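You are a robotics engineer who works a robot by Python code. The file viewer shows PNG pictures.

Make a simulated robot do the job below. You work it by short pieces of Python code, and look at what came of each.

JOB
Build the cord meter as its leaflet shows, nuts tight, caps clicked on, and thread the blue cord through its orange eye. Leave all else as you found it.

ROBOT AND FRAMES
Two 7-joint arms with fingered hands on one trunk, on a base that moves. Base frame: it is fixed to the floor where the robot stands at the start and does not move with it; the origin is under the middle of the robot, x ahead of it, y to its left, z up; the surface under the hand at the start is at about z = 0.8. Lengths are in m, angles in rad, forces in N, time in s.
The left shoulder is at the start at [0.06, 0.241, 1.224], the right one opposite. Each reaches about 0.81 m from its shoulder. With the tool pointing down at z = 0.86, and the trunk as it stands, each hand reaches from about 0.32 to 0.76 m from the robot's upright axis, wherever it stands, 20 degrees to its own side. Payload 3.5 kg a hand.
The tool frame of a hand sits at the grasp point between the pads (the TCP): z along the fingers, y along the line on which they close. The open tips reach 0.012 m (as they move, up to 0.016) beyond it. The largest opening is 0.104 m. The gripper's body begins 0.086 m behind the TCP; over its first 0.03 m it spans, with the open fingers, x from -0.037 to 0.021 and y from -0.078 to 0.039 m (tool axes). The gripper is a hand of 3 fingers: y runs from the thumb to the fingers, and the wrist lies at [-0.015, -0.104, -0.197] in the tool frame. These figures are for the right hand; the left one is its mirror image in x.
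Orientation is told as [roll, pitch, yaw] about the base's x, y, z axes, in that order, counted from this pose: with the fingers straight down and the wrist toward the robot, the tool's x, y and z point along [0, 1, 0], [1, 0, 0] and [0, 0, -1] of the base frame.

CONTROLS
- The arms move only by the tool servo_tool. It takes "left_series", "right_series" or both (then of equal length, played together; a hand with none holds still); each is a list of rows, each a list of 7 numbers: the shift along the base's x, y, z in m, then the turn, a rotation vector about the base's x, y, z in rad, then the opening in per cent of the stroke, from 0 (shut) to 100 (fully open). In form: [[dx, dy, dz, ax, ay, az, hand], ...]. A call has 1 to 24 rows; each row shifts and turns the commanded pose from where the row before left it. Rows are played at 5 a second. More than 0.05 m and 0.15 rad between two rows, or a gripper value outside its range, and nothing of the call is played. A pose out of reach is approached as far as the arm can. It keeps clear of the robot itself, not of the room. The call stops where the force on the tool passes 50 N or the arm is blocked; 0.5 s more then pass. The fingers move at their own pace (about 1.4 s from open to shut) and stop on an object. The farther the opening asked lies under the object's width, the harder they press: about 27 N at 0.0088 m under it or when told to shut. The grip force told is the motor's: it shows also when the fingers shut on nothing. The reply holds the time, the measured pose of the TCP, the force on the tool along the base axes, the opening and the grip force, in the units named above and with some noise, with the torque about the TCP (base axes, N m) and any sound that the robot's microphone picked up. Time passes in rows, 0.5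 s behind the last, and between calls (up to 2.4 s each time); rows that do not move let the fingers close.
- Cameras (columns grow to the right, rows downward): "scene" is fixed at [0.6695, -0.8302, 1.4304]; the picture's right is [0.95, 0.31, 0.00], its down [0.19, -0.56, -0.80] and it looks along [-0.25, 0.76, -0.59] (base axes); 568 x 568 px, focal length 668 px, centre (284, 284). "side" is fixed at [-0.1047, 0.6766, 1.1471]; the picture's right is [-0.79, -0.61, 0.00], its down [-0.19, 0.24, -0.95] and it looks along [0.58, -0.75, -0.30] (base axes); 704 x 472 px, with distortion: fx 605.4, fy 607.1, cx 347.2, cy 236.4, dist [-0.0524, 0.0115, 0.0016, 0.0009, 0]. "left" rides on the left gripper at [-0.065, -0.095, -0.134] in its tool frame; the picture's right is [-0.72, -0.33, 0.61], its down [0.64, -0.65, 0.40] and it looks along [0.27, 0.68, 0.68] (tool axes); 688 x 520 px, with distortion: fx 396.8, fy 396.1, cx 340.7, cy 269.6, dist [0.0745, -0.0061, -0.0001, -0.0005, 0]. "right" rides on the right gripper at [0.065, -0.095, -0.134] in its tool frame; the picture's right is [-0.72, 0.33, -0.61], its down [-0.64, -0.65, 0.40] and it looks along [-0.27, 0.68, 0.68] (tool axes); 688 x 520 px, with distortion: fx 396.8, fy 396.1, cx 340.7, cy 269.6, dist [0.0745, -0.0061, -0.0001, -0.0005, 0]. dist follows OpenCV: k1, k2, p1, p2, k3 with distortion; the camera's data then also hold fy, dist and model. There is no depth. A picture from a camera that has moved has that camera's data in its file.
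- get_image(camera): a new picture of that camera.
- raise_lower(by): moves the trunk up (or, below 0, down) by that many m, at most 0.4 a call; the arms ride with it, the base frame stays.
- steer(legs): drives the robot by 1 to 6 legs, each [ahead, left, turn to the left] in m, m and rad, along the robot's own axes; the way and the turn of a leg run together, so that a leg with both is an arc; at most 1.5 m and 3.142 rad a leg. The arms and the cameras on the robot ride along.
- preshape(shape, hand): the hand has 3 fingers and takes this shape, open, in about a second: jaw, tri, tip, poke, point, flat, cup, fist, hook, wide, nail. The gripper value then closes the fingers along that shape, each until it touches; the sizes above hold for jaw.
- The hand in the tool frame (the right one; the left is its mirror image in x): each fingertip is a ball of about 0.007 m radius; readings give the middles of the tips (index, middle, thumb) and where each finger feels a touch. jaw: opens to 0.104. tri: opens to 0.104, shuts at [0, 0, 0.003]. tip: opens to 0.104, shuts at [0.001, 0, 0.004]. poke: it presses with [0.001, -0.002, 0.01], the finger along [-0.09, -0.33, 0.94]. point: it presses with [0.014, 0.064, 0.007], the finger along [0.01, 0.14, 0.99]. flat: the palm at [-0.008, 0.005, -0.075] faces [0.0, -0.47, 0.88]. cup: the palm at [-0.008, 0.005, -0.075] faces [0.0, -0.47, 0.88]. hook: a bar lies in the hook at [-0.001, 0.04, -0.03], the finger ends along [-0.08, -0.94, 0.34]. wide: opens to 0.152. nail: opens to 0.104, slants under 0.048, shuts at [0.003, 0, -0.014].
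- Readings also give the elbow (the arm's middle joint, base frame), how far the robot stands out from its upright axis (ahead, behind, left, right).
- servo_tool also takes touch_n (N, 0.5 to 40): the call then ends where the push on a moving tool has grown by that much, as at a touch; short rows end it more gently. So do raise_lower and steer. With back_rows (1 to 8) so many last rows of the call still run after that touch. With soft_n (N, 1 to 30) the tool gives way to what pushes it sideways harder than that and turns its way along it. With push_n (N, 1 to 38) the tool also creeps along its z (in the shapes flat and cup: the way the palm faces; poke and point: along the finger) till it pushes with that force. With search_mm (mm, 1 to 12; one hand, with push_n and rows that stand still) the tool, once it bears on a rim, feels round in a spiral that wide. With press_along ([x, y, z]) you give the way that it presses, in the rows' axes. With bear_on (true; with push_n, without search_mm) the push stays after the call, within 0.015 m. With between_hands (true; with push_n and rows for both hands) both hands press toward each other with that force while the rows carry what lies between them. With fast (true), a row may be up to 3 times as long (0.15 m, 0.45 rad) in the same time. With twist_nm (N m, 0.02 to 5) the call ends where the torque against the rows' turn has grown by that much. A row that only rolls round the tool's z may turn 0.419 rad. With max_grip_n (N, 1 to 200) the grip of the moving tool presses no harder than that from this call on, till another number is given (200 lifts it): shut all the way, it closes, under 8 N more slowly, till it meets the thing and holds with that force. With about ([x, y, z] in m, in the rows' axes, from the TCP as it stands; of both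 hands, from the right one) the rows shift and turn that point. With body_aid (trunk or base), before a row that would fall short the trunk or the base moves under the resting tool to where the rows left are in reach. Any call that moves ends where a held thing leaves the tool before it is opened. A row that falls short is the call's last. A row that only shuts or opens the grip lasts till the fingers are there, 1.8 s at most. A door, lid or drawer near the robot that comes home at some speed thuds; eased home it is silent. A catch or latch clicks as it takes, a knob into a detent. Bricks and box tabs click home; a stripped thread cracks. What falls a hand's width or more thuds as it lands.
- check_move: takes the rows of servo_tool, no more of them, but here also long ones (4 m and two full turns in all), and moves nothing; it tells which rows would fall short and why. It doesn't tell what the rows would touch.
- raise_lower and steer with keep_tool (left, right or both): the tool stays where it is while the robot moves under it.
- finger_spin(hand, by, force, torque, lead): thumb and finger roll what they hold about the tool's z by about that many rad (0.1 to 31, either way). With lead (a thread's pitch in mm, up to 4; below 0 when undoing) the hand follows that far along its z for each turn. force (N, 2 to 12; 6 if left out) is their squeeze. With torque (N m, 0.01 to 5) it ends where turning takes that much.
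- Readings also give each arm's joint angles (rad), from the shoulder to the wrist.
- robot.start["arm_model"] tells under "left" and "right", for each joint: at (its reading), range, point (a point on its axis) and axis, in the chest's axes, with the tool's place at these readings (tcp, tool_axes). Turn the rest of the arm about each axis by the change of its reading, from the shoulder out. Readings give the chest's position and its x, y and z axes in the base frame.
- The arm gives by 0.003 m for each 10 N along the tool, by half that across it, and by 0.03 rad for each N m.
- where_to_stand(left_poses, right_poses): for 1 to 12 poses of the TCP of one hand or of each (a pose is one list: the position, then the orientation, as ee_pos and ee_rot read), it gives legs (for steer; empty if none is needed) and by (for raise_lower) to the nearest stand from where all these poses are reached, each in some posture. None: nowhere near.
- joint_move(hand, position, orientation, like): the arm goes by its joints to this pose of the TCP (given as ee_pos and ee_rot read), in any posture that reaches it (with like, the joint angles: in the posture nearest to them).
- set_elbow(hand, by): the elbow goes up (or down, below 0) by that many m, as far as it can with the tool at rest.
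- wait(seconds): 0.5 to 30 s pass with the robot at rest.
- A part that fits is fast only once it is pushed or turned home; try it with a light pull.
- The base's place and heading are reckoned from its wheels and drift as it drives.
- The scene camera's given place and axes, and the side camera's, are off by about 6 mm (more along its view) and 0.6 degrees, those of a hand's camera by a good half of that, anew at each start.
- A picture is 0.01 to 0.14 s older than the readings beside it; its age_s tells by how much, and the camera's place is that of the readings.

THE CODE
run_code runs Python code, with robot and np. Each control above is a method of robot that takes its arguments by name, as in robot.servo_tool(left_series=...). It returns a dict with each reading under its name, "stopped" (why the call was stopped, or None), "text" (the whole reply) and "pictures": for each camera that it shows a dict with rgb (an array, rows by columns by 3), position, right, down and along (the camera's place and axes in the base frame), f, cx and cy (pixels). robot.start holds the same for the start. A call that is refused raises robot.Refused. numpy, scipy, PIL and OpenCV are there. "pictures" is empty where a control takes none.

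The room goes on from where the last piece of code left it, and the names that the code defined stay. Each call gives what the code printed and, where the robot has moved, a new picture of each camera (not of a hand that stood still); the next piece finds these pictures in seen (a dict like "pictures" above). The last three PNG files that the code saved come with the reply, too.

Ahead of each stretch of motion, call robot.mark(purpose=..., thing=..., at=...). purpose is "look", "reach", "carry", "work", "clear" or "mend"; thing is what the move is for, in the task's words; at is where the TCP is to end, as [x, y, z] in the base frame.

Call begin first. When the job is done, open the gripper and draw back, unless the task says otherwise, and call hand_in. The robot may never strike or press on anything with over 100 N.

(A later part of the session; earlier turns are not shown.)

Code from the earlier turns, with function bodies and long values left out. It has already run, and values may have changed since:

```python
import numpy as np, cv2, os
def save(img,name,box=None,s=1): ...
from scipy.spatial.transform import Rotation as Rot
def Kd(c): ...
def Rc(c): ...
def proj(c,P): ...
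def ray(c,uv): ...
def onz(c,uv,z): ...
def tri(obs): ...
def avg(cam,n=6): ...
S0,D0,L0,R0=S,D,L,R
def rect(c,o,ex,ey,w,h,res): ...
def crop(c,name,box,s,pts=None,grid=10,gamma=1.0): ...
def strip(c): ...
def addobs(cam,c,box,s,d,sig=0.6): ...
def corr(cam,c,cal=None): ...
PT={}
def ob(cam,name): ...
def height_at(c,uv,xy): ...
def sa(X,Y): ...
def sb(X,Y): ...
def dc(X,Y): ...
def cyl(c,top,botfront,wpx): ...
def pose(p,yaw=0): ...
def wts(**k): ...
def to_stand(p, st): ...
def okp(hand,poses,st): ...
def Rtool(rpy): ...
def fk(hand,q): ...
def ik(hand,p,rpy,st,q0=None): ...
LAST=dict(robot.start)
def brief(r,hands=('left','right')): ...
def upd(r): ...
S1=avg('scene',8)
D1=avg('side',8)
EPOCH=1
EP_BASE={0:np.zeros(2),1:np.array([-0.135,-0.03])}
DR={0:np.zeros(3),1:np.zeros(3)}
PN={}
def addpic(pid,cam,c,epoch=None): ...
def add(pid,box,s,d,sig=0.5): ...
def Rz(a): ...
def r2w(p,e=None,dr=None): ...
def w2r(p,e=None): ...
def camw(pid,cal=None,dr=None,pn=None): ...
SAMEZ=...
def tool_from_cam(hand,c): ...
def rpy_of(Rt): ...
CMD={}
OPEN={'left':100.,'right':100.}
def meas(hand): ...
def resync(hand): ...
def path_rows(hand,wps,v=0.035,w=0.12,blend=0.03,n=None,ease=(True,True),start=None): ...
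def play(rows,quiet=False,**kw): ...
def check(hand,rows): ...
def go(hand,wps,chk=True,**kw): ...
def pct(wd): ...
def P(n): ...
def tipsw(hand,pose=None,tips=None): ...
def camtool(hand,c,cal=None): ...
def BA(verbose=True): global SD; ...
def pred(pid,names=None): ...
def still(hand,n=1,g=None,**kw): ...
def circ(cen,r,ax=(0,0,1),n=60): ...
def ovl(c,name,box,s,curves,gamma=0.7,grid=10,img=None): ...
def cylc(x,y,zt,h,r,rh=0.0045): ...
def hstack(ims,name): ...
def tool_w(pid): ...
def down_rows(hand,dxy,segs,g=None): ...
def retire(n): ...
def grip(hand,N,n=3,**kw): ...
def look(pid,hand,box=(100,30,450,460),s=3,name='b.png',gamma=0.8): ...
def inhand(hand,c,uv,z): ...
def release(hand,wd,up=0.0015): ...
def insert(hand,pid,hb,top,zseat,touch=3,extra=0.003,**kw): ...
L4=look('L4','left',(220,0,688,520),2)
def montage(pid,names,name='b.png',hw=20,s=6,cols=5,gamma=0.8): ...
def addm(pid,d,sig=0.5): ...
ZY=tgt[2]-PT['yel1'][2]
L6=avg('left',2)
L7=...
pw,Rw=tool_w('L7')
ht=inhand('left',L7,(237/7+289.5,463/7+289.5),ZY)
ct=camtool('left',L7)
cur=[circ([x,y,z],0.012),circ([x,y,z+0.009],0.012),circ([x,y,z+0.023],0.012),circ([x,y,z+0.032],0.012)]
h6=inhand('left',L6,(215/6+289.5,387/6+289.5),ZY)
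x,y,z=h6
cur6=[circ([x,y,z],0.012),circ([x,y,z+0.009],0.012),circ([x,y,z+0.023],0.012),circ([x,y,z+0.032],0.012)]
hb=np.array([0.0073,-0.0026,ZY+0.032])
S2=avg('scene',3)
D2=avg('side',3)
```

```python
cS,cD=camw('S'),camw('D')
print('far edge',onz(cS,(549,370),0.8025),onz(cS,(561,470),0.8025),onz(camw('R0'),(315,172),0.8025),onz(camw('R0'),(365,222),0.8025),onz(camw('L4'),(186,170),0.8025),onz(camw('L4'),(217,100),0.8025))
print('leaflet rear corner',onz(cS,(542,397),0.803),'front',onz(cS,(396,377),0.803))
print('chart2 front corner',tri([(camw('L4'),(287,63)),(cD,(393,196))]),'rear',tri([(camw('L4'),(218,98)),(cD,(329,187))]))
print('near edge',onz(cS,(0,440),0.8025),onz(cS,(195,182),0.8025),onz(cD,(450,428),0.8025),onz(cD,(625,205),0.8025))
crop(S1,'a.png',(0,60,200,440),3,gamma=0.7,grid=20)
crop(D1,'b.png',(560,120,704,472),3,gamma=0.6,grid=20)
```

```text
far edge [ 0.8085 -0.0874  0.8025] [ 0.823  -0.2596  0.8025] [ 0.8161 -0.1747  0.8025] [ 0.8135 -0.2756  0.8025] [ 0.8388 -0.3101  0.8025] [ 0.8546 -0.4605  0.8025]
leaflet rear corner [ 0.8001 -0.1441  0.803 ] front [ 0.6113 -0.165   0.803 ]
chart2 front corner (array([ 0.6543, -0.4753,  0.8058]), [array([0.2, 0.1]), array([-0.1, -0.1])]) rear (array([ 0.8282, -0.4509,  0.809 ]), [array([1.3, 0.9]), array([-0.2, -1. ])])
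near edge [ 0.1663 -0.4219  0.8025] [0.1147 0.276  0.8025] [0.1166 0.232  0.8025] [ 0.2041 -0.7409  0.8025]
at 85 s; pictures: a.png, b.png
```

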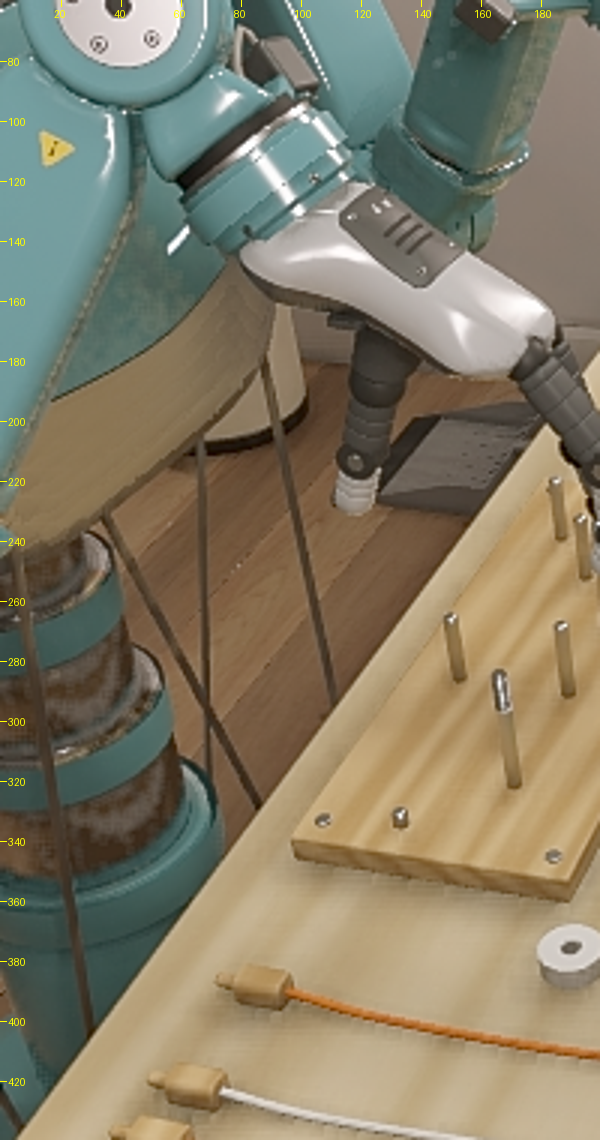

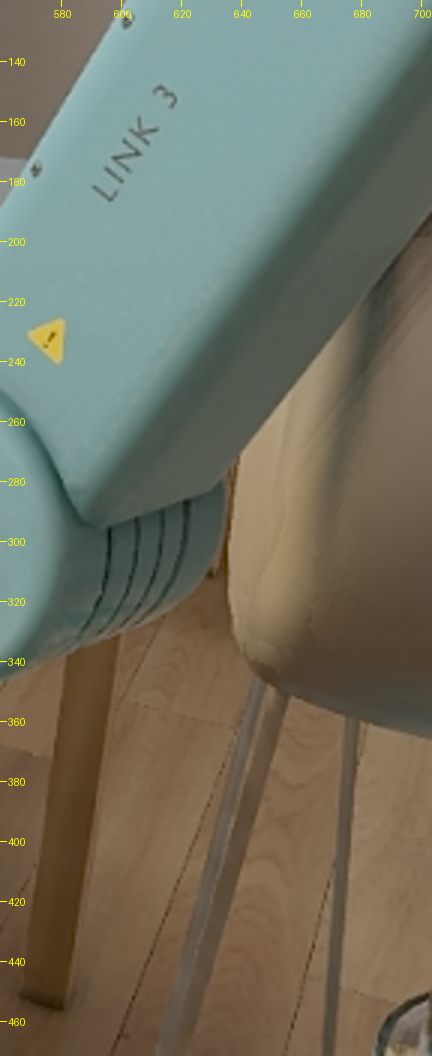

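```python
def plane(c,a,b,shift=np.zeros(3)):
    n=np.cross(ray(c,a),ray(c,b)); n/=np.linalg.norm(n); return n,n@(c['position']-shift)
def line_at(pl,z):
    A=np.array([p[0][:2] for p in pl]); b=np.array([p[1]-p[0][2]*z for p in pl]); return np.linalg.lstsq(A,b,rcond=None)[0]
sh=np.array([-0.135,-0.0315,0])
B_=[plane(cS,(121,241),(133,270)),plane(cS,(35,232),(86,328),sh)]
A_=[plane(cS,(161,185),(165,220)),plane(cS,(88,180),(111,295),sh)]
for nm,pl in (('B',B_),('A',A_)): print(nm,[line_at(pl,z) for z in (0.9,0.8,0.7)])
d1=plane(cD,(503,325),(483,470)); 
for nm,pl in (('B',B_),('A',A_)): print(nm,[line_at(pl+[d1],z) for z in (0.9,0.8,0.7)], [line_at(pl[1:]+[d1],z) for z in (0.9,0.8,0.7)])
print('leg',onz(cD,(573,452),0.0))
sD=dict(cD); sD['position']=cD['position']-sh
print('torso corner',tri([(cD,(497,315)),(sD,(640,335))]))
stB=(-0.075,-0.22,0.8,0)
for rpy in ([0,0,0],[0,-0.25,0],[0,-0.2,-0.3],[0,0,-0.7]):
    e,q,m,el=ik('right',[0.779,-0.368,0.822],rpy,stB); print(rpy,round(e,3),q.round(2),round(m,2),el.round(2))
```

```text
B [array([ 0.1346, -0.0589]), array([ 0.1413, -0.0388]), array([ 0.148 , -0.0187])]
A [array([0.1105, 0.146 ]), array([0.1039, 0.1547]), array([0.0974, 0.1633])]
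B [array([ 0.2138, -0.1379]), array([ 0.205 , -0.1024]), array([ 0.1963, -0.0669])] [array([ 0.2126, -0.1286]), array([ 0.2041, -0.0949]), array([ 0.1956, -0.0612])]
A [array([0.1047, 0.1546]), array([0.1135, 0.1405]), array([0.1222, 0.1264])] [array([0.1046, 0.1541]), array([0.1138, 0.1413]), array([0.123 , 0.1285])]
leg [ 0.2855 -0.9155  0.    ]
torso corner (array([0.1276, 0.1175, 0.8759]), [array([ 0.3, -2.4]), array([-0.3,  2.6])])
[0, 0, 0] 0.0 [ 0.78  0.79  0.18  0.54  0.41 -0.82  0.08] 0.51 [ 0.21 -0.46  1.08]
[0, -0.25, 0] 0.0 [ 0.44  0.71  0.33  0.92  0.28 -0.66  0.28] 0.89 [ 0.16 -0.44  1.02]
[0, -0.2, -0.3] 0.0 [ 0.56  0.67  0.25  0.87 -0.07 -0.84  0.73] 0.84 [ 0.19 -0.43  1.03]
[0, 0, -0.7] 0.363 [ 1.1   0.72 -0.35  0.2   0.11 -0.9   1.11] 0.16 [ 0.27 -0.43  1.12]
at 85 s; pictures: none, as the robot has not moved
```

```python
p0=CMD['left'][0]
robot.mark(purpose='clear',thing='yellow roller',at=[0.29,0.16,0.96])
release('left',0.033)
rl=path_rows('left',[([p0[0],p0[1],0.895],None,None),([0.29,0.16,0.96],-0.3,pct(0.032))],v=0.03,blend=0.02)
rr=path_rows('right',[([0.53,-0.36,0.93],0.0,pct(0.037))],v=0.03)
print(check('right',rr),check('left',rl))
robot.mark(purpose='reach',thing='far yellow roller',at=[0.779,-0.368,0.822])
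r=play({'right':rr,'left':rl})
def leg_to(x,y,th):
    x0,y0,t0=LAST['robot x, y, heading']; d=Rz(-t0)[:2,:2]@np.array([x-x0,y-y0]); a=th-t0
    V=np.eye(2) if abs(a)<1e-4 else np.array([[np.sin(a),-(1-np.cos(a))],[1-np.cos(a),np.sin(a)]])/a
    return [float(v) for v in np.linalg.solve(V,d)]+[float(a)]
def drive(x,y,th,**kw):
    global EPOCH
    lg=leg_to(x,y,th); print('leg',lg)
    r=upd(robot.steer(legs=[lg],**kw)); EPOCH+=1; EP_BASE[EPOCH]=np.array(r['robot x, y, heading'][:2]); DR[EPOCH]=DR[EPOCH-1].copy()
    for h in('left','right'): resync(h)
    print(r['text']); return r
r=drive(-0.075,-0.22,0.8,keep_tool='right')
```

```text
>> left joints allow a turn about the tool's z of: [4.887, -0.698]
released 0.0332 None
every row is in reach every row is in reach
right t=88.8 cmd [ 0.53 -0.36  0.93] cam [ 0.5301 -0.3586  0.9309] ee [ 0.5306 -0.3599  0.9294] rpy [ 0.     0.005 -0.003] F [0.3, 0.5, 0.7] T [-0.03, 0.0, 0.02] w 0.0373 gf 0.1
left t=88.8 cmd [0.29 0.16 0.96] cam [0.2896 0.1602 0.9607] ee [0.2906 0.16   0.9613] rpy [ 0.003 -0.006 -0.297] F [-0.1, 0.2, 0.2] T [-0.02, -0.02, -0.02] w 0.0331 gf 0.0
  >> left joints allow a turn about the tool's z of: [3.84, -0.524] | right joints allow a turn about the tool's z of: [1.396, -0.698]
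leg [-0.01839489171200388, -0.20228895210853085, 0.802]
time: 95.9
left_ee_pos: [0.0857, 0.2194, 0.9615]
left_ee_rot: [-0.005, -0.004, 0.504]
left_force: [0.7, 0.1, 0.3]
left_torque: [0.01, -0.03, -0.01]
left_width: 0.0331
left_grip_force: 0.1
left_shape: jaw
left_fingertips: [[-0.0065, 0.0227, 0.0046], [0.011, 0.0244, 0.0032], [0.0009, -0.0234, 0.0032]]
left_joint angles: [0.545, 0.719, -0.499, 2.349, 0.628, -1.614, 0.595]
left_elbow: [-0.2576, 0.2081, 1.0191]
right_ee_pos: [0.5314, -0.362, 0.9284]
right_ee_rot: [0.0, 0.006, -0.006]
right_force: [0.3, 0.8, 0.6]
right_torque: [0.0, -0.03, 0.0]
right_width: 0.0373
right_grip_force: 0.0
right_shape: jaw
right_fingertips: [[0.0059, 0.0251, 0.0042], [-0.0116, 0.0264, 0.0041], [-0.0001, -0.0252, 0.0035]]
right_joint angles: [-0.508, 0.806, 0.723, 2.241, 0.562, -1.47, 0.848]
right_elbow: [0.2382, -0.5715, 1.0548]
trunk travel left (down, up): [-0.32, 0.434]
robot x, y, heading: [-0.0716, -0.2172, 0.806]
stands out: [0.49, 0.24, 0.503, 0.594]
chest position: [-0.0478, -0.1888, 1.2262]
chest axes: [[0.6896, 0.7155, -0.112], [-0.72, 0.694, -0.0001], [0.0777, 0.0807, 0.9937]]
at 96 s; pictures: scene, right, left, side
```

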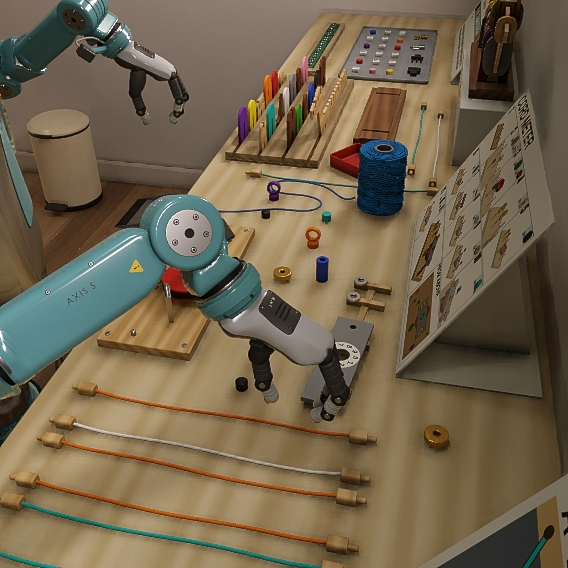

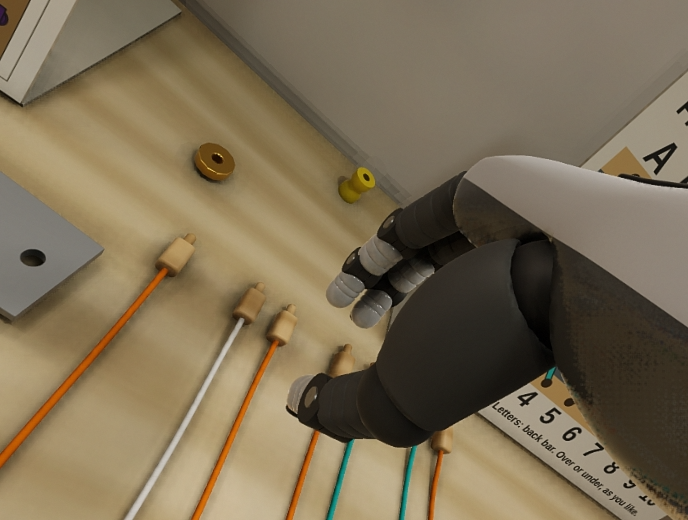

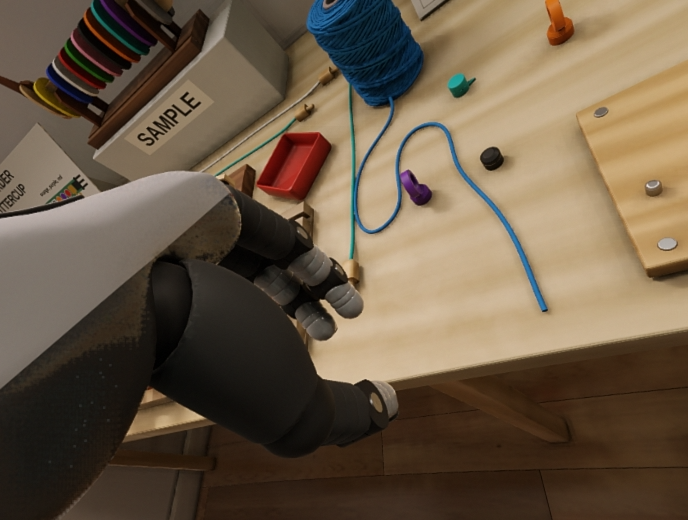

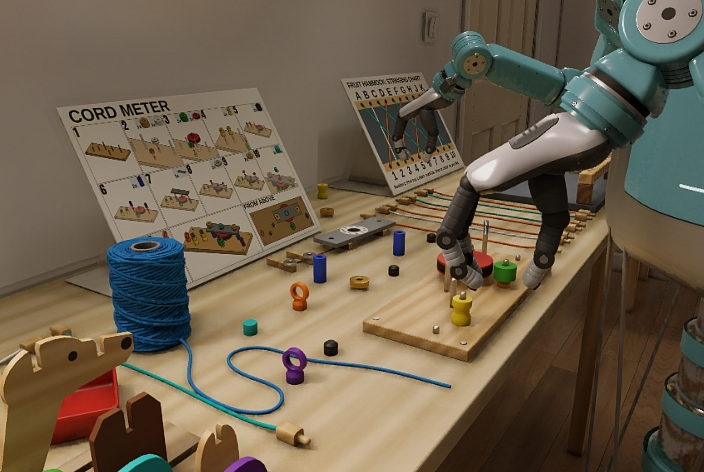

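```python
R12=avg('right',4); addpic('R12','right',R12); L8=avg('left',4); addpic('L8','left',L8)
montage('R12',['yel2','nutR','phR','pFR','pNR'],name='a.png',hw=24,s=5)
montage('L8',['teal','capL','scFL','scNL','SOt','cordend','bFL'],name='b.png',hw=24,s=5)
crop(R12,'c.png',(150,0,470,260),4,gamma=0.6,grid=20)
```

```text
at 96 s; pictures: a.png, b.png, c.png
```

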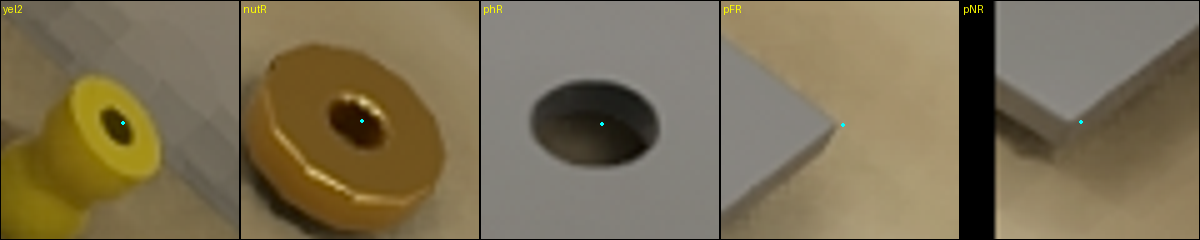

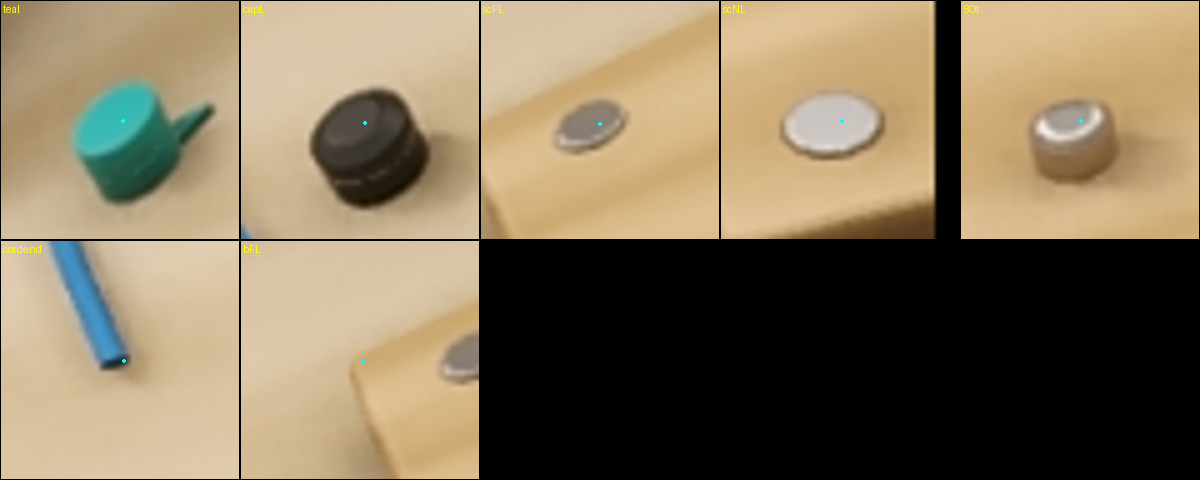

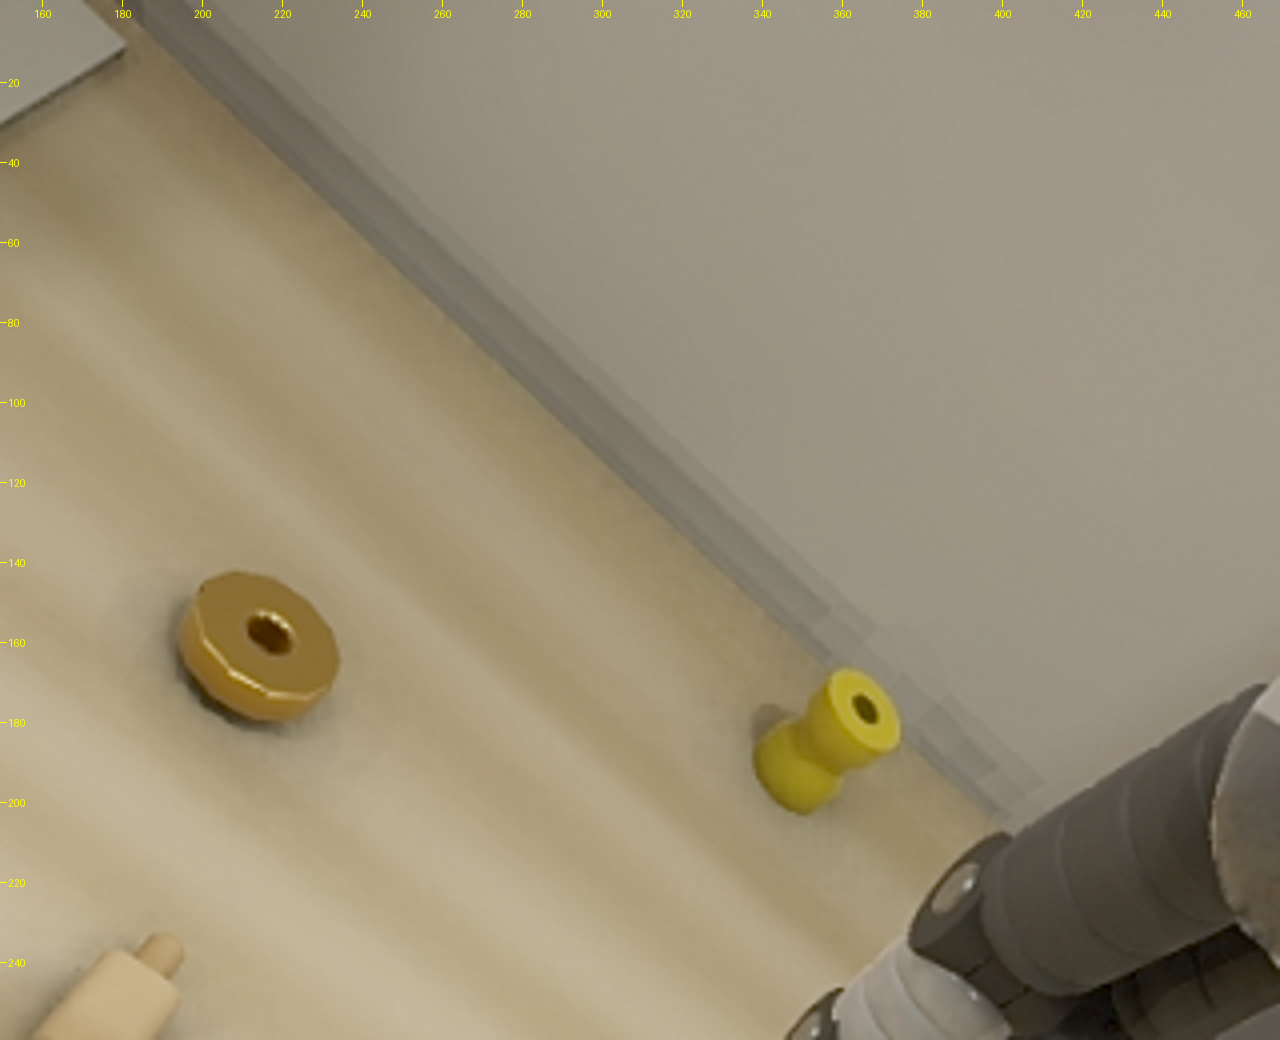

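```python
addm('R12',dict(yel2=(117,126),nutR=(359,122),phR=(595,123),pFR=(838,124),pNR=(1070,124)))
addm('L8',dict(teal=(116,118),capL=(357,124),scFL=(590,125),scNL=(832,124),SOt=(1071,119),cordend=(114,361),bFL=(351,367)))
SAMEZ.append(['yel2','yel1_0'])
BA(); print(PT['yel2'],SD[('p','yel2')],PT['nutR'])
c=camw('R12')
for X,Y in ((400,268),(700,545),(990,808)): print('edge',onz(c,(X/4+149.5,Y/4-.5),0.8025))
for X,Y in ((420,225),(720,505),(830,610)): print('band',onz(c,(X/4+149.5,Y/4-.5),0.8025))
y=P('yel2')
for rpy in ([0,0,0],[0,0,-0.3],[0,-0.15,-0.2],[0,0,-0.5]):
    rows=path_rows('right',[([y[0],y[1],0.87],rpy,None),([y[0],y[1],0.822],rpy,None)]); print(rpy,check('right',rows))
```

```text
left [-0.0012 -0.001   0.0009  0.0038 -0.0035 -0.0003] +- [0.0005 0.0004 0.0009 0.0014 0.0015 0.0013]
right [-0.0031  0.0035  0.0043  0.0031 -0.0003  0.0033] +- [0.0004 0.0004 0.0009 0.0013 0.0013 0.0011]
drift [-0.0002 -0.0016 -0.001 ] +- [0.0011 0.0014 0.0018] rms 0.54 []
[ 0.7802 -0.3686  0.8346] [0.0017 0.0013 0.0009] [ 0.6768 -0.2598  0.8164]
edge [ 0.819  -0.2142  0.8025]
edge [ 0.828  -0.3133  0.8025]
edge [ 0.8387 -0.428   0.8025]
band [ 0.8393 -0.2086  0.8025]
band [ 0.8495 -0.3107  0.8025]
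band [ 0.8524 -0.3538  0.8025]
[0, 0, 0] every row is in reach
[0, 0, -0.3] every row is in reach
[0, -0.15, -0.2] every row is in reach
[0, 0, -0.5] every row is in reach
at 96 s; pictures: scene, side
```

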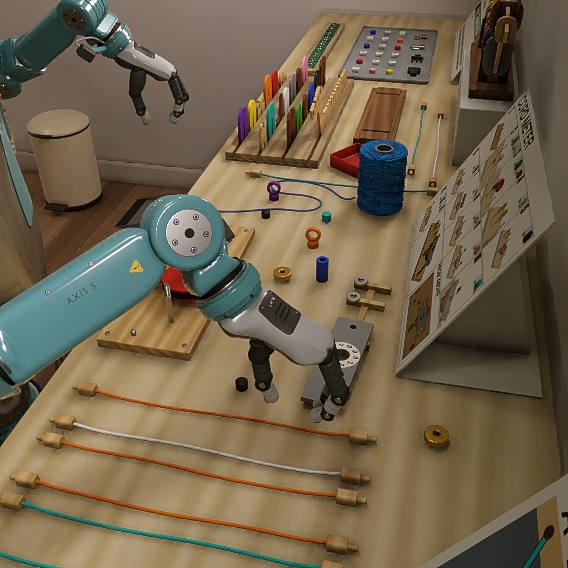

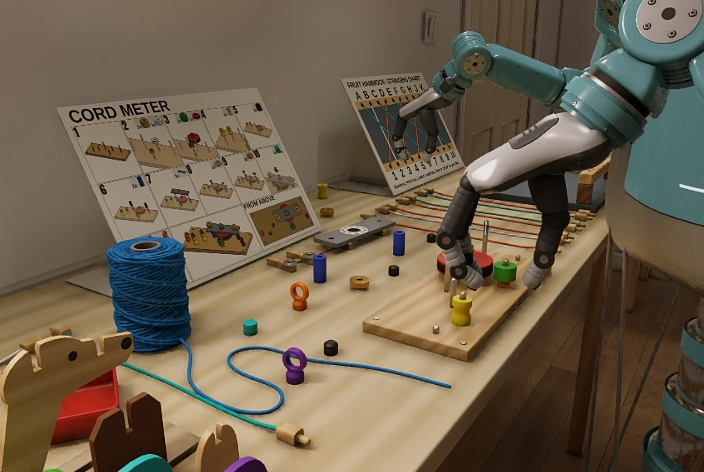

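```python
y=P('yel2'); tw=y-Rtool([0,0,-0.15])@[-0.005,-0.001,0]
r=go('right',[([tw[0]-0.05,tw[1],0.885],-0.15,None),([tw[0]-0.012,tw[1],0.862],-0.15,None)],v=0.03)
R13=look('R13','right',(150,100,450,460),3,gamma=0.6)
S2=avg('scene',3); crop(S2,'a.png',(420,330,568,568),4,gamma=0.6)
```

```text
right t=98.5 cmd [ 0.7703 -0.3614  0.862 ] cam [ 0.7727 -0.3615  0.8621] ee [ 0.7709 -0.3617  0.8601] rpy [ 0.002 -0.005 -0.147] F [0.3, 0.5, -0.5] T [-0.02, 0.01, 0.0] w 0.0373 gf 0.1
  >> right joints allow a turn about the tool's z of: [0.698, -0.524]
{'yel2': [492, 741]}
at 98 s; pictures: scene, right, side, b.png, a.png
```

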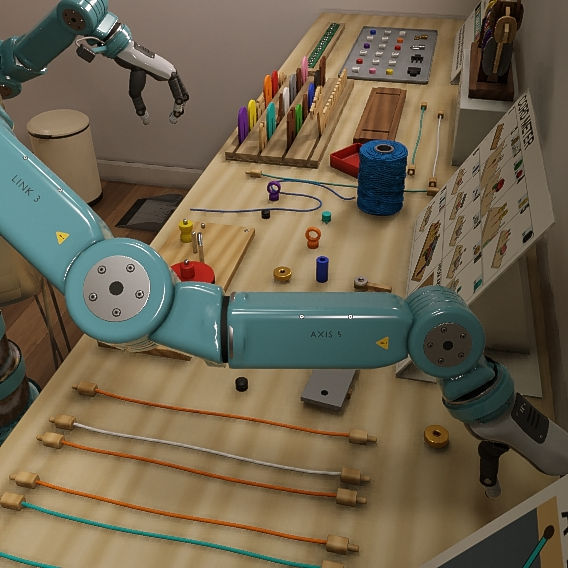

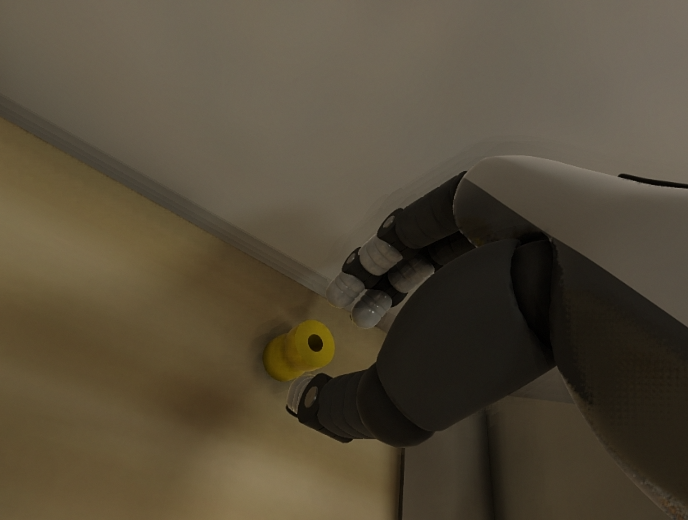

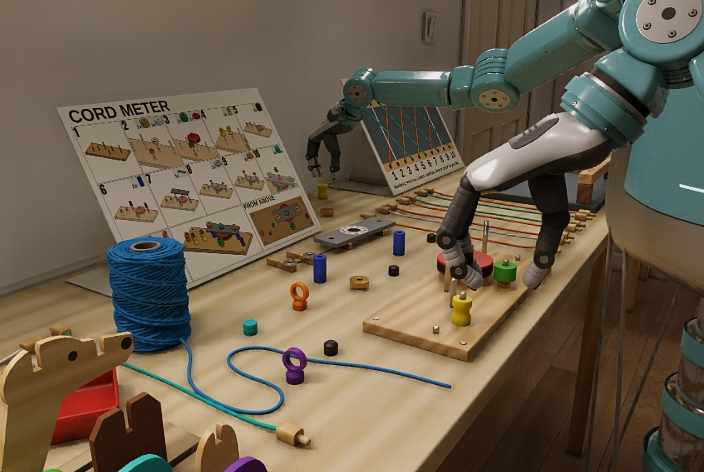

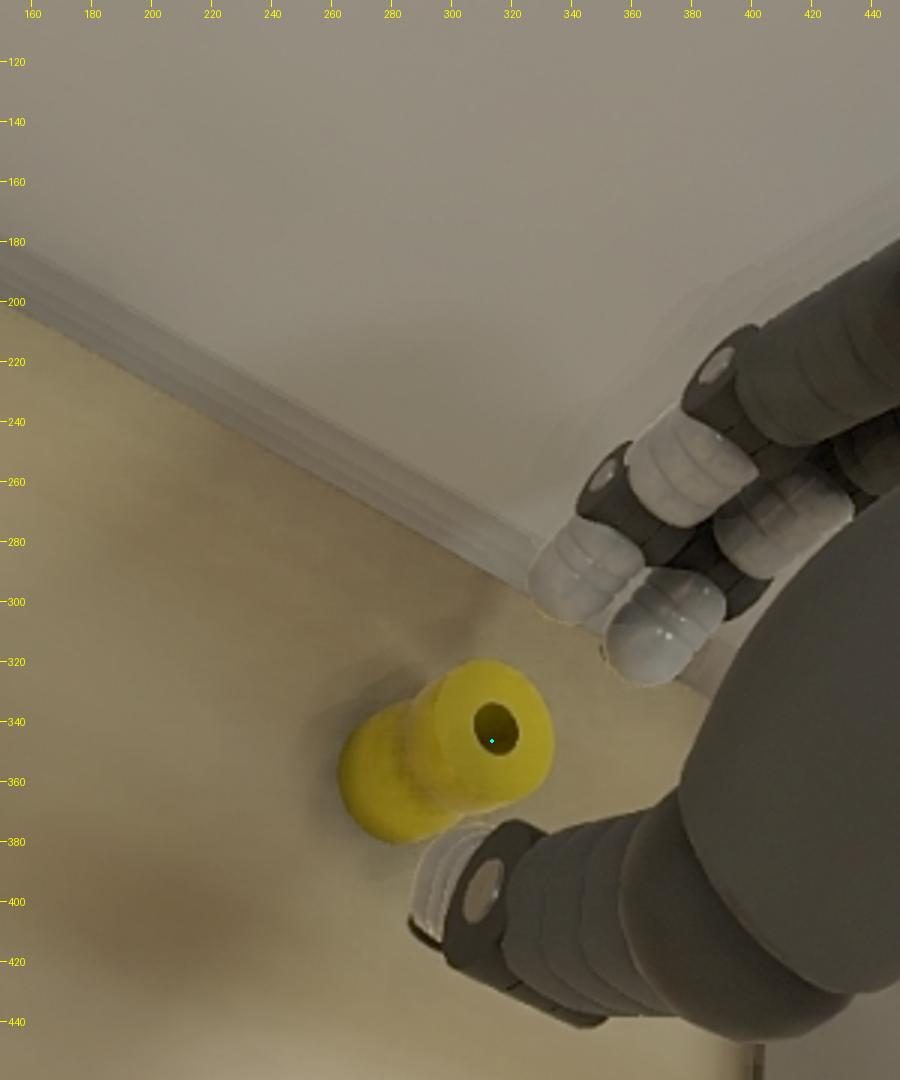

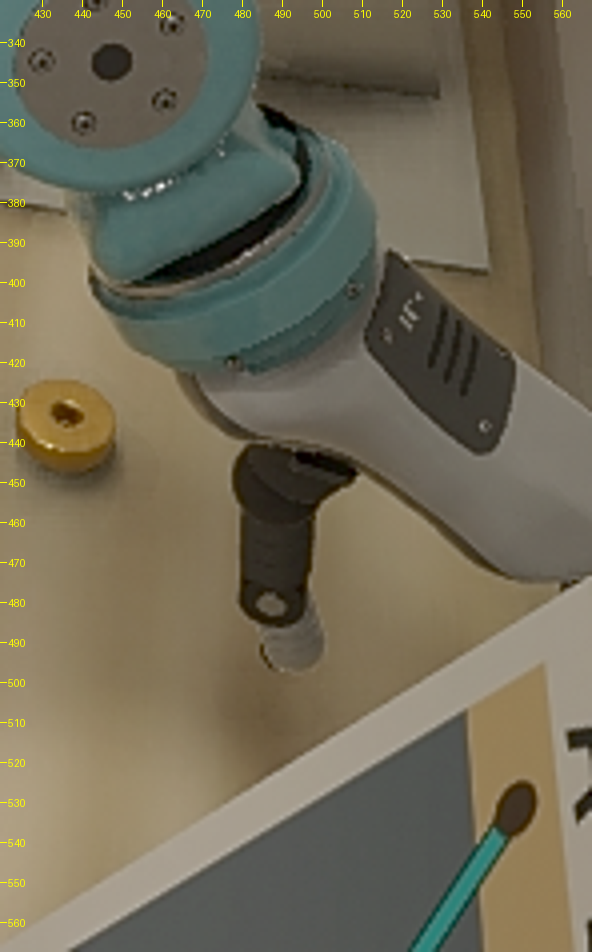

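```python
c=camw('L8')
for uv in ((210,432),(200,515)): print(onz(c,uv,0.0))
crop(L8,'a.png',(100,380,300,520),5,gamma=0.5,grid=20)
hstack([crop(S0,None,(420,0,568,170),4,gamma=0.6,grid=20),crop(D2,None,(400,0,560,170),4,gamma=0.6,grid=20)],'b.png')
crop(L8,'c.png',(0,0,330,200),4,gamma=0.6,grid=20)
```

```text
[0.1967 1.6621 0.    ]
[-0.0856  1.6116  0.    ]
at 98 s; pictures: a.png, b.png, c.png
```

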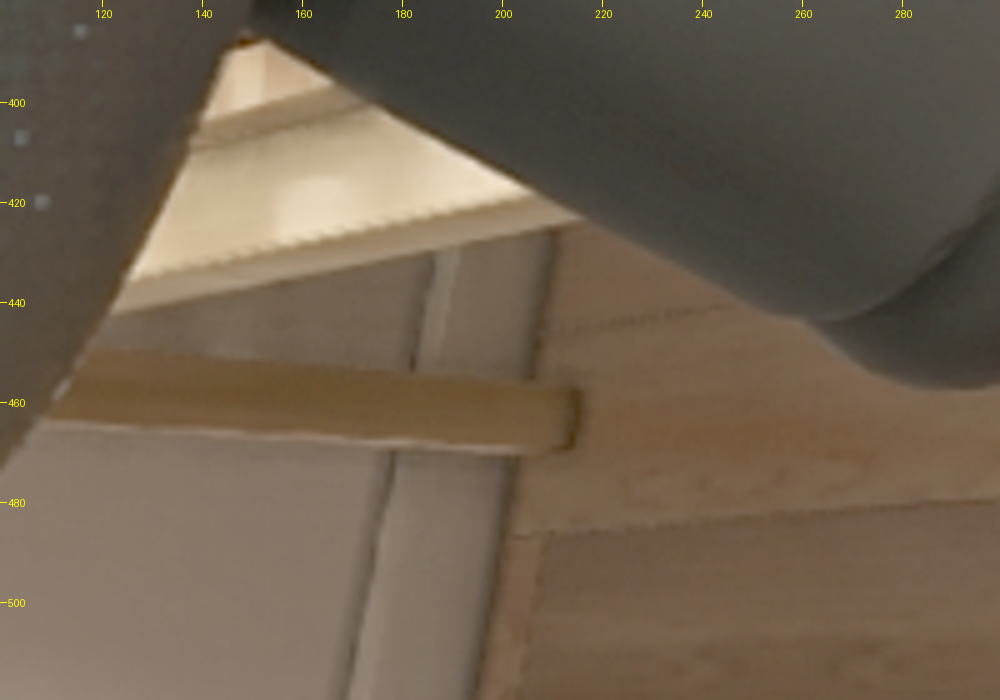

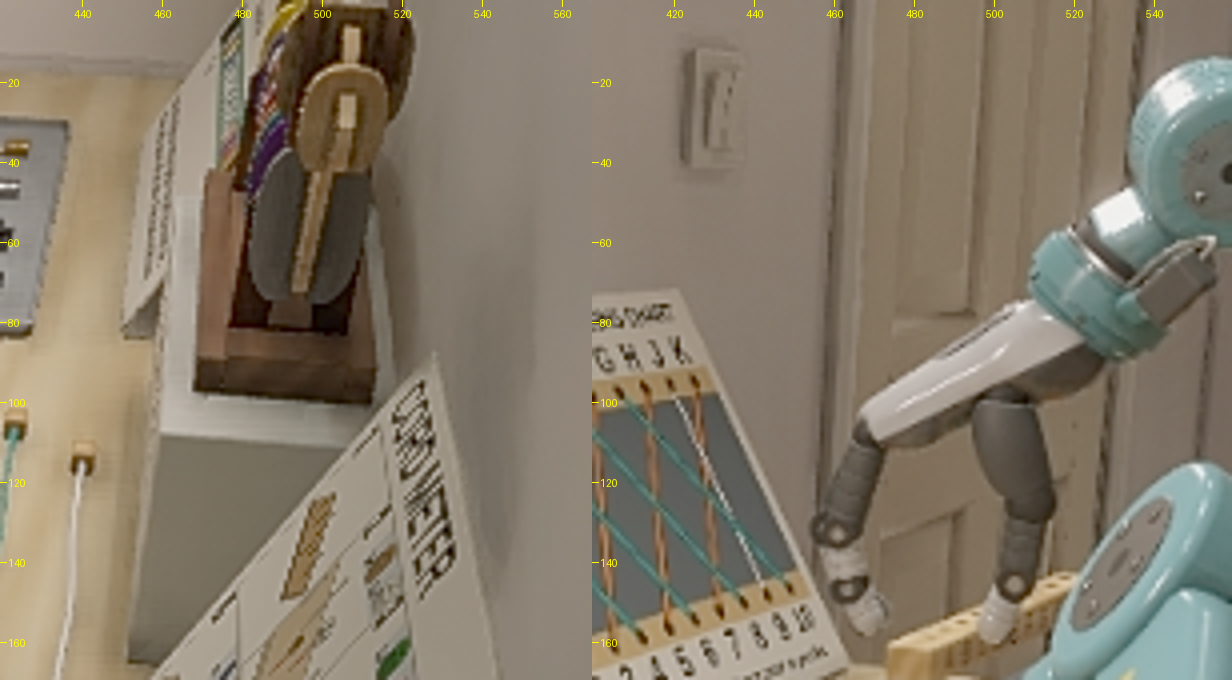

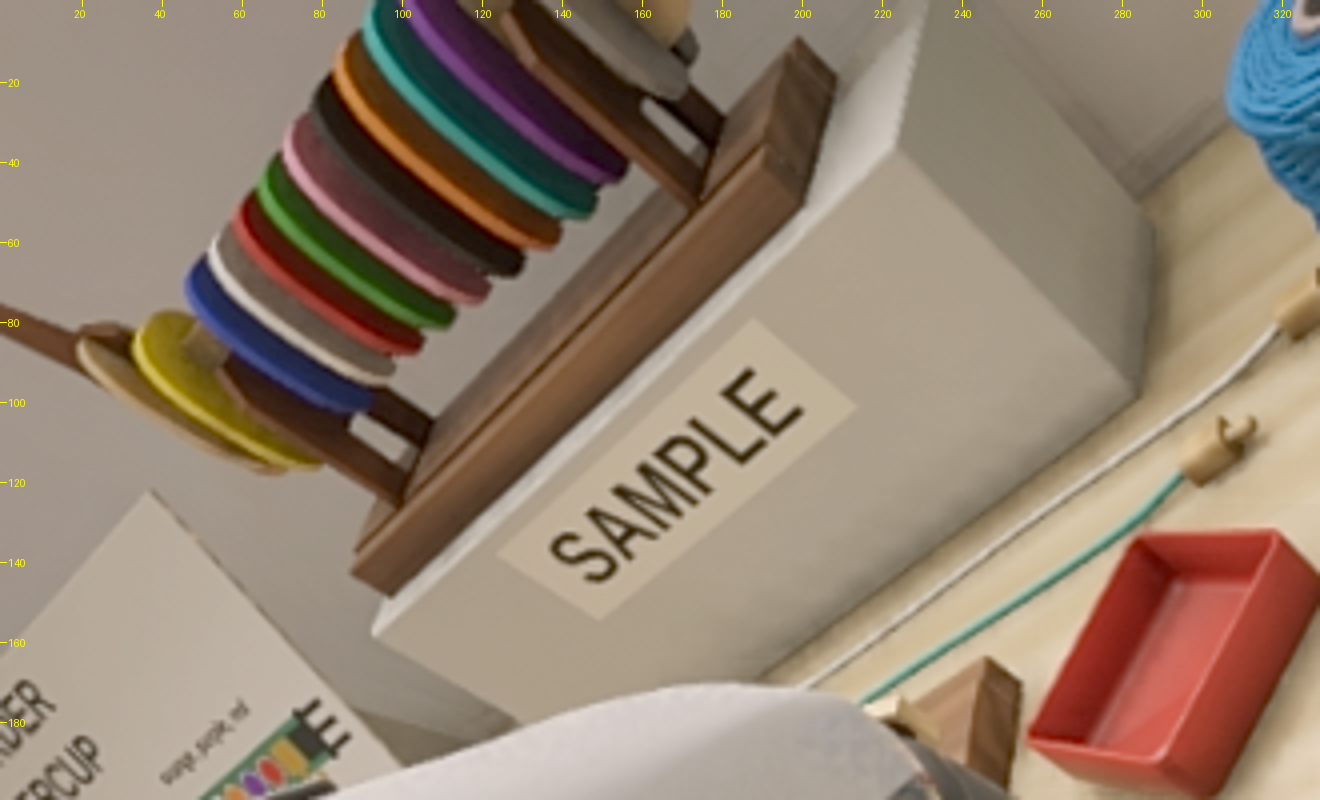

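```python
add('R13',(150,100),3,dict(yel2=(496,729)))
BA(False); pw,Rw=tool_w('R13'); print(PN['R13'],pw,PT['yel2'])
tgt=PT['yel2']-Rw@[-0.005,0.0,0]; tgt[2]=PT['yel2'][2]-0.014+0.0038; d=tgt-pw; print(d); ZY=tgt[2]-PT['yel2'][2]
p0=CMD['right'][0]
r=go('right',[(p0+[d[0],d[1],-0.011],None,pct(0.0345)),(p0+d,None,None)],v=0.0045,blend=0.003,touch_n=2.5)
if not r['stopped']:
    r=grip('right',9,5)
R14=avg('right',2); crop(R14,'a.png',(270,280,410,420),6,gamma=0.6)
```

```text
[-0.0006 -0.0001 -0.0003  0.      0.0001 -0.0001] [ 0.7712 -0.3644  0.8618] [ 0.7813 -0.3691  0.8344]
[ 0.0108  0.0003 -0.0376]
right t=101.3 cmd [ 0.7811 -0.3611  0.8244] cam [ 0.7818 -0.3609  0.8251] ee [ 0.7807 -0.36    0.8235] rpy [ 0.002 -0.003 -0.148] F [-0.9, 0.1, -0.7] T [-0.02, 0.01, 0.02] w 0.0352 gf 0.0
  >> right joints allow a turn about the tool's z of: [0.349, -0.175]
right t=103.3 cmd [ 0.7811 -0.3611  0.8244] cam [ 0.7818 -0.361   0.8254] ee [ 0.7808 -0.3601  0.8237] rpy [ 0.001 -0.004 -0.148] F [1.1, 0.1, 0.6] T [0.0, -0.02, 0.01] w 0.0127 gf 6.6
  >> right joints allow a turn about the tool's z of: [0.349, -0.175]
[[0.0059, 0.0101, 0.004], [-0.0105, 0.0137, 0.0032], [0.0016, -0.0166, 0.0026]] [[0.0021, 0.0059, 0.0034], [-0.0095, 0.0094, 0.0051], [-0.0017, -0.0116, 0.0029]]
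at 103 s; pictures: scene, right, side, a.png
```

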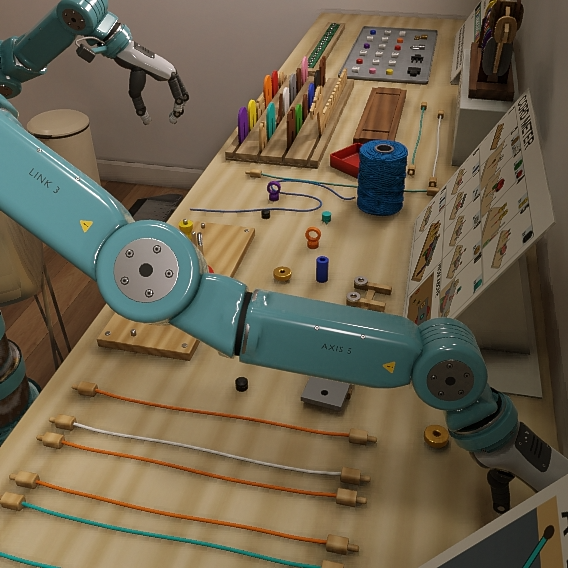

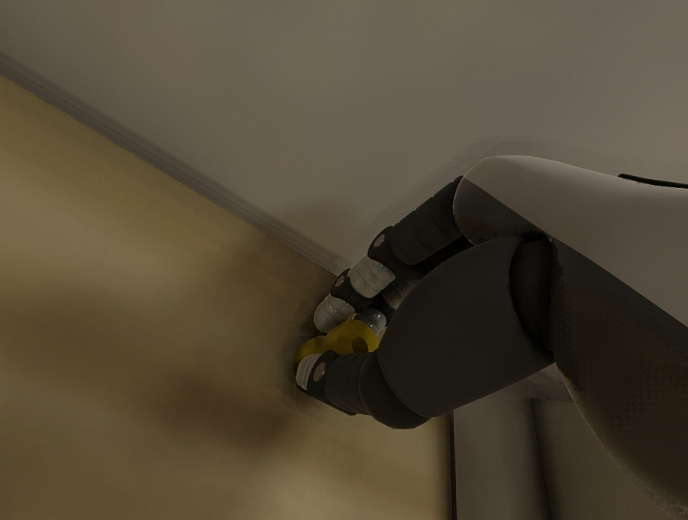

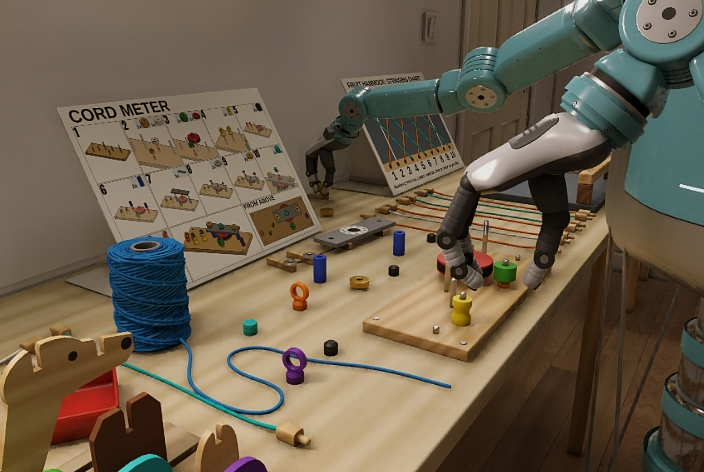

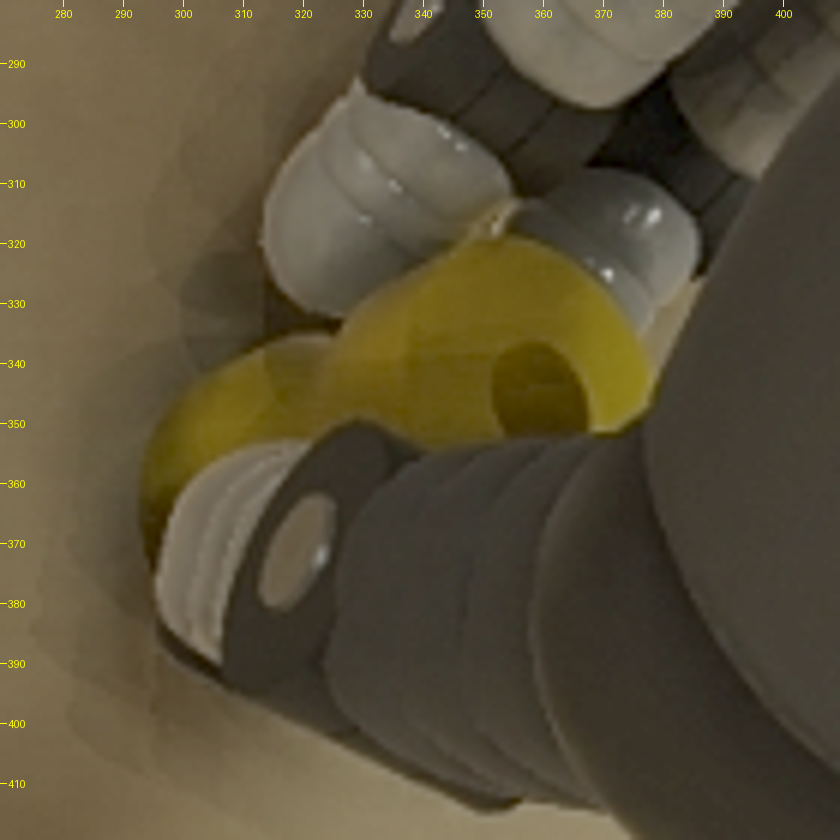

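```python
def chk_path(hand,wps):
    p,Rt=CMD[hand]; rows=[]
    for q,o in wps:
        R2=Rtool([0,0,o] if np.isscalar(o) else o); rows.append([*map(float,np.array(q)-p),*map(float,Rot.from_matrix(R2@Rt.T).as_rotvec()),OPEN[hand]]); p=np.array(q,float);Rt=R2
    return robot.check_move(**{hand+'_series':rows})['text'].split('\n')[0][:230]
via=[([0.70,-0.34,0.89],0),([0.42,-0.13,0.93],0.6)]
def t(hand,n,yaw,z1,z2,via):
    q=P(n); print(hand,n,yaw,chk_path(hand,via+[([q[0],q[1],z1],yaw),([q[0],q[1],z2],yaw)]))
t('right','Y2t',0.7,0.91,0.84,via)
t('right','Gt',0.9,0.90,0.86,via); t('right','Gt',1.4,0.90,0.86,via)
t('right','PRt',0.6,0.935,0.85,via); t('right','PRt',1.3,0.935,0.85,via)
t('right','Wt',0.085,0.92,0.86,via)
t('right','PLt',0.6,0.935,0.85,via)
t('right','SPt',1.66,0.88,0.84,via)
t('right','wash1',1.57,0.87,0.82,via)
t('right','capL',1.2,0.87,0.81,via)
t('right','capR',0.6,0.87,0.81,via)
vl=[([0.2,0.15,0.94],0.3)]
t('left','capL',0.2,0.87,0.81,vl); t('left','teal',0.2,0.87,0.81,vl); t('left','Y1t',0.2,0.9,0.86,vl); t('left','SOt',0.085,0.88,0.84,vl); t('left','Wt',0.0,0.92,0.88,vl)
```

```text
right Y2t 0.7 every row is in reach
right Gt 0.9 right hand would fall short: row 3, 4 (row 3: joint 4 at its end (1 is at the shoulder); short by 0.158 m and 0.209 rad; the last pose is in reach with the trunk moved by 0.05 m; with body_aid the robot looks for a place from whic
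right Gt 1.4 right hand would fall short: row 3, 4 (row 3: joint 4 at its end (1 is at the shoulder); short by 0.153 m and 0.576 rad; the last pose is in reach with the trunk moved by 0.05 m; with body_aid the robot looks for a place from whic
right PRt 0.6 right hand would fall short: row 3, 4 (row 3: joint 4 at its end (1 is at the shoulder); short by 0.112 m and 0.0 rad; the last pose is in reach with the trunk moved by 0.05 m; with body_aid the robot looks for a place from which 
right PRt 1.3 right hand would fall short: row 3, 4 (row 3: joint 4 at its end (1 is at the shoulder); short by 0.109 m and 0.506 rad; the last pose is in reach with the trunk moved by 0.05 m; with body_aid the robot looks for a place from whic
right Wt 0.085 every row is in reach
right PLt 0.6 every row is in reach
right SPt 1.66 right hand would fall short: row 3, 4 (row 3: joint 4 at its end (1 is at the shoulder); short by 0.154 m and 0.803 rad; the last pose is in reach with the trunk moved by 0.05 m; with body_aid the robot looks for a place from whic
right wash1 1.57 every row is in reach
right capL 1.2 every row is in reach
right capR 0.6 every row is in reach
left capL 0.2 every row is in reach
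left teal 0.2 left hand would fall short: row 3 (row 3: the arm is stretched; short by 0.029 m and 0.0 rad; the last pose is in reach with the trunk moved by -0.1 m; with body_aid the robot looks for a place from which the rows are in reach)
left Y1t 0.2 every row is in reach
left SOt 0.085 every row is in reach
left Wt 0.0 every row is in reach
at 103 s; pictures: scene, side
```

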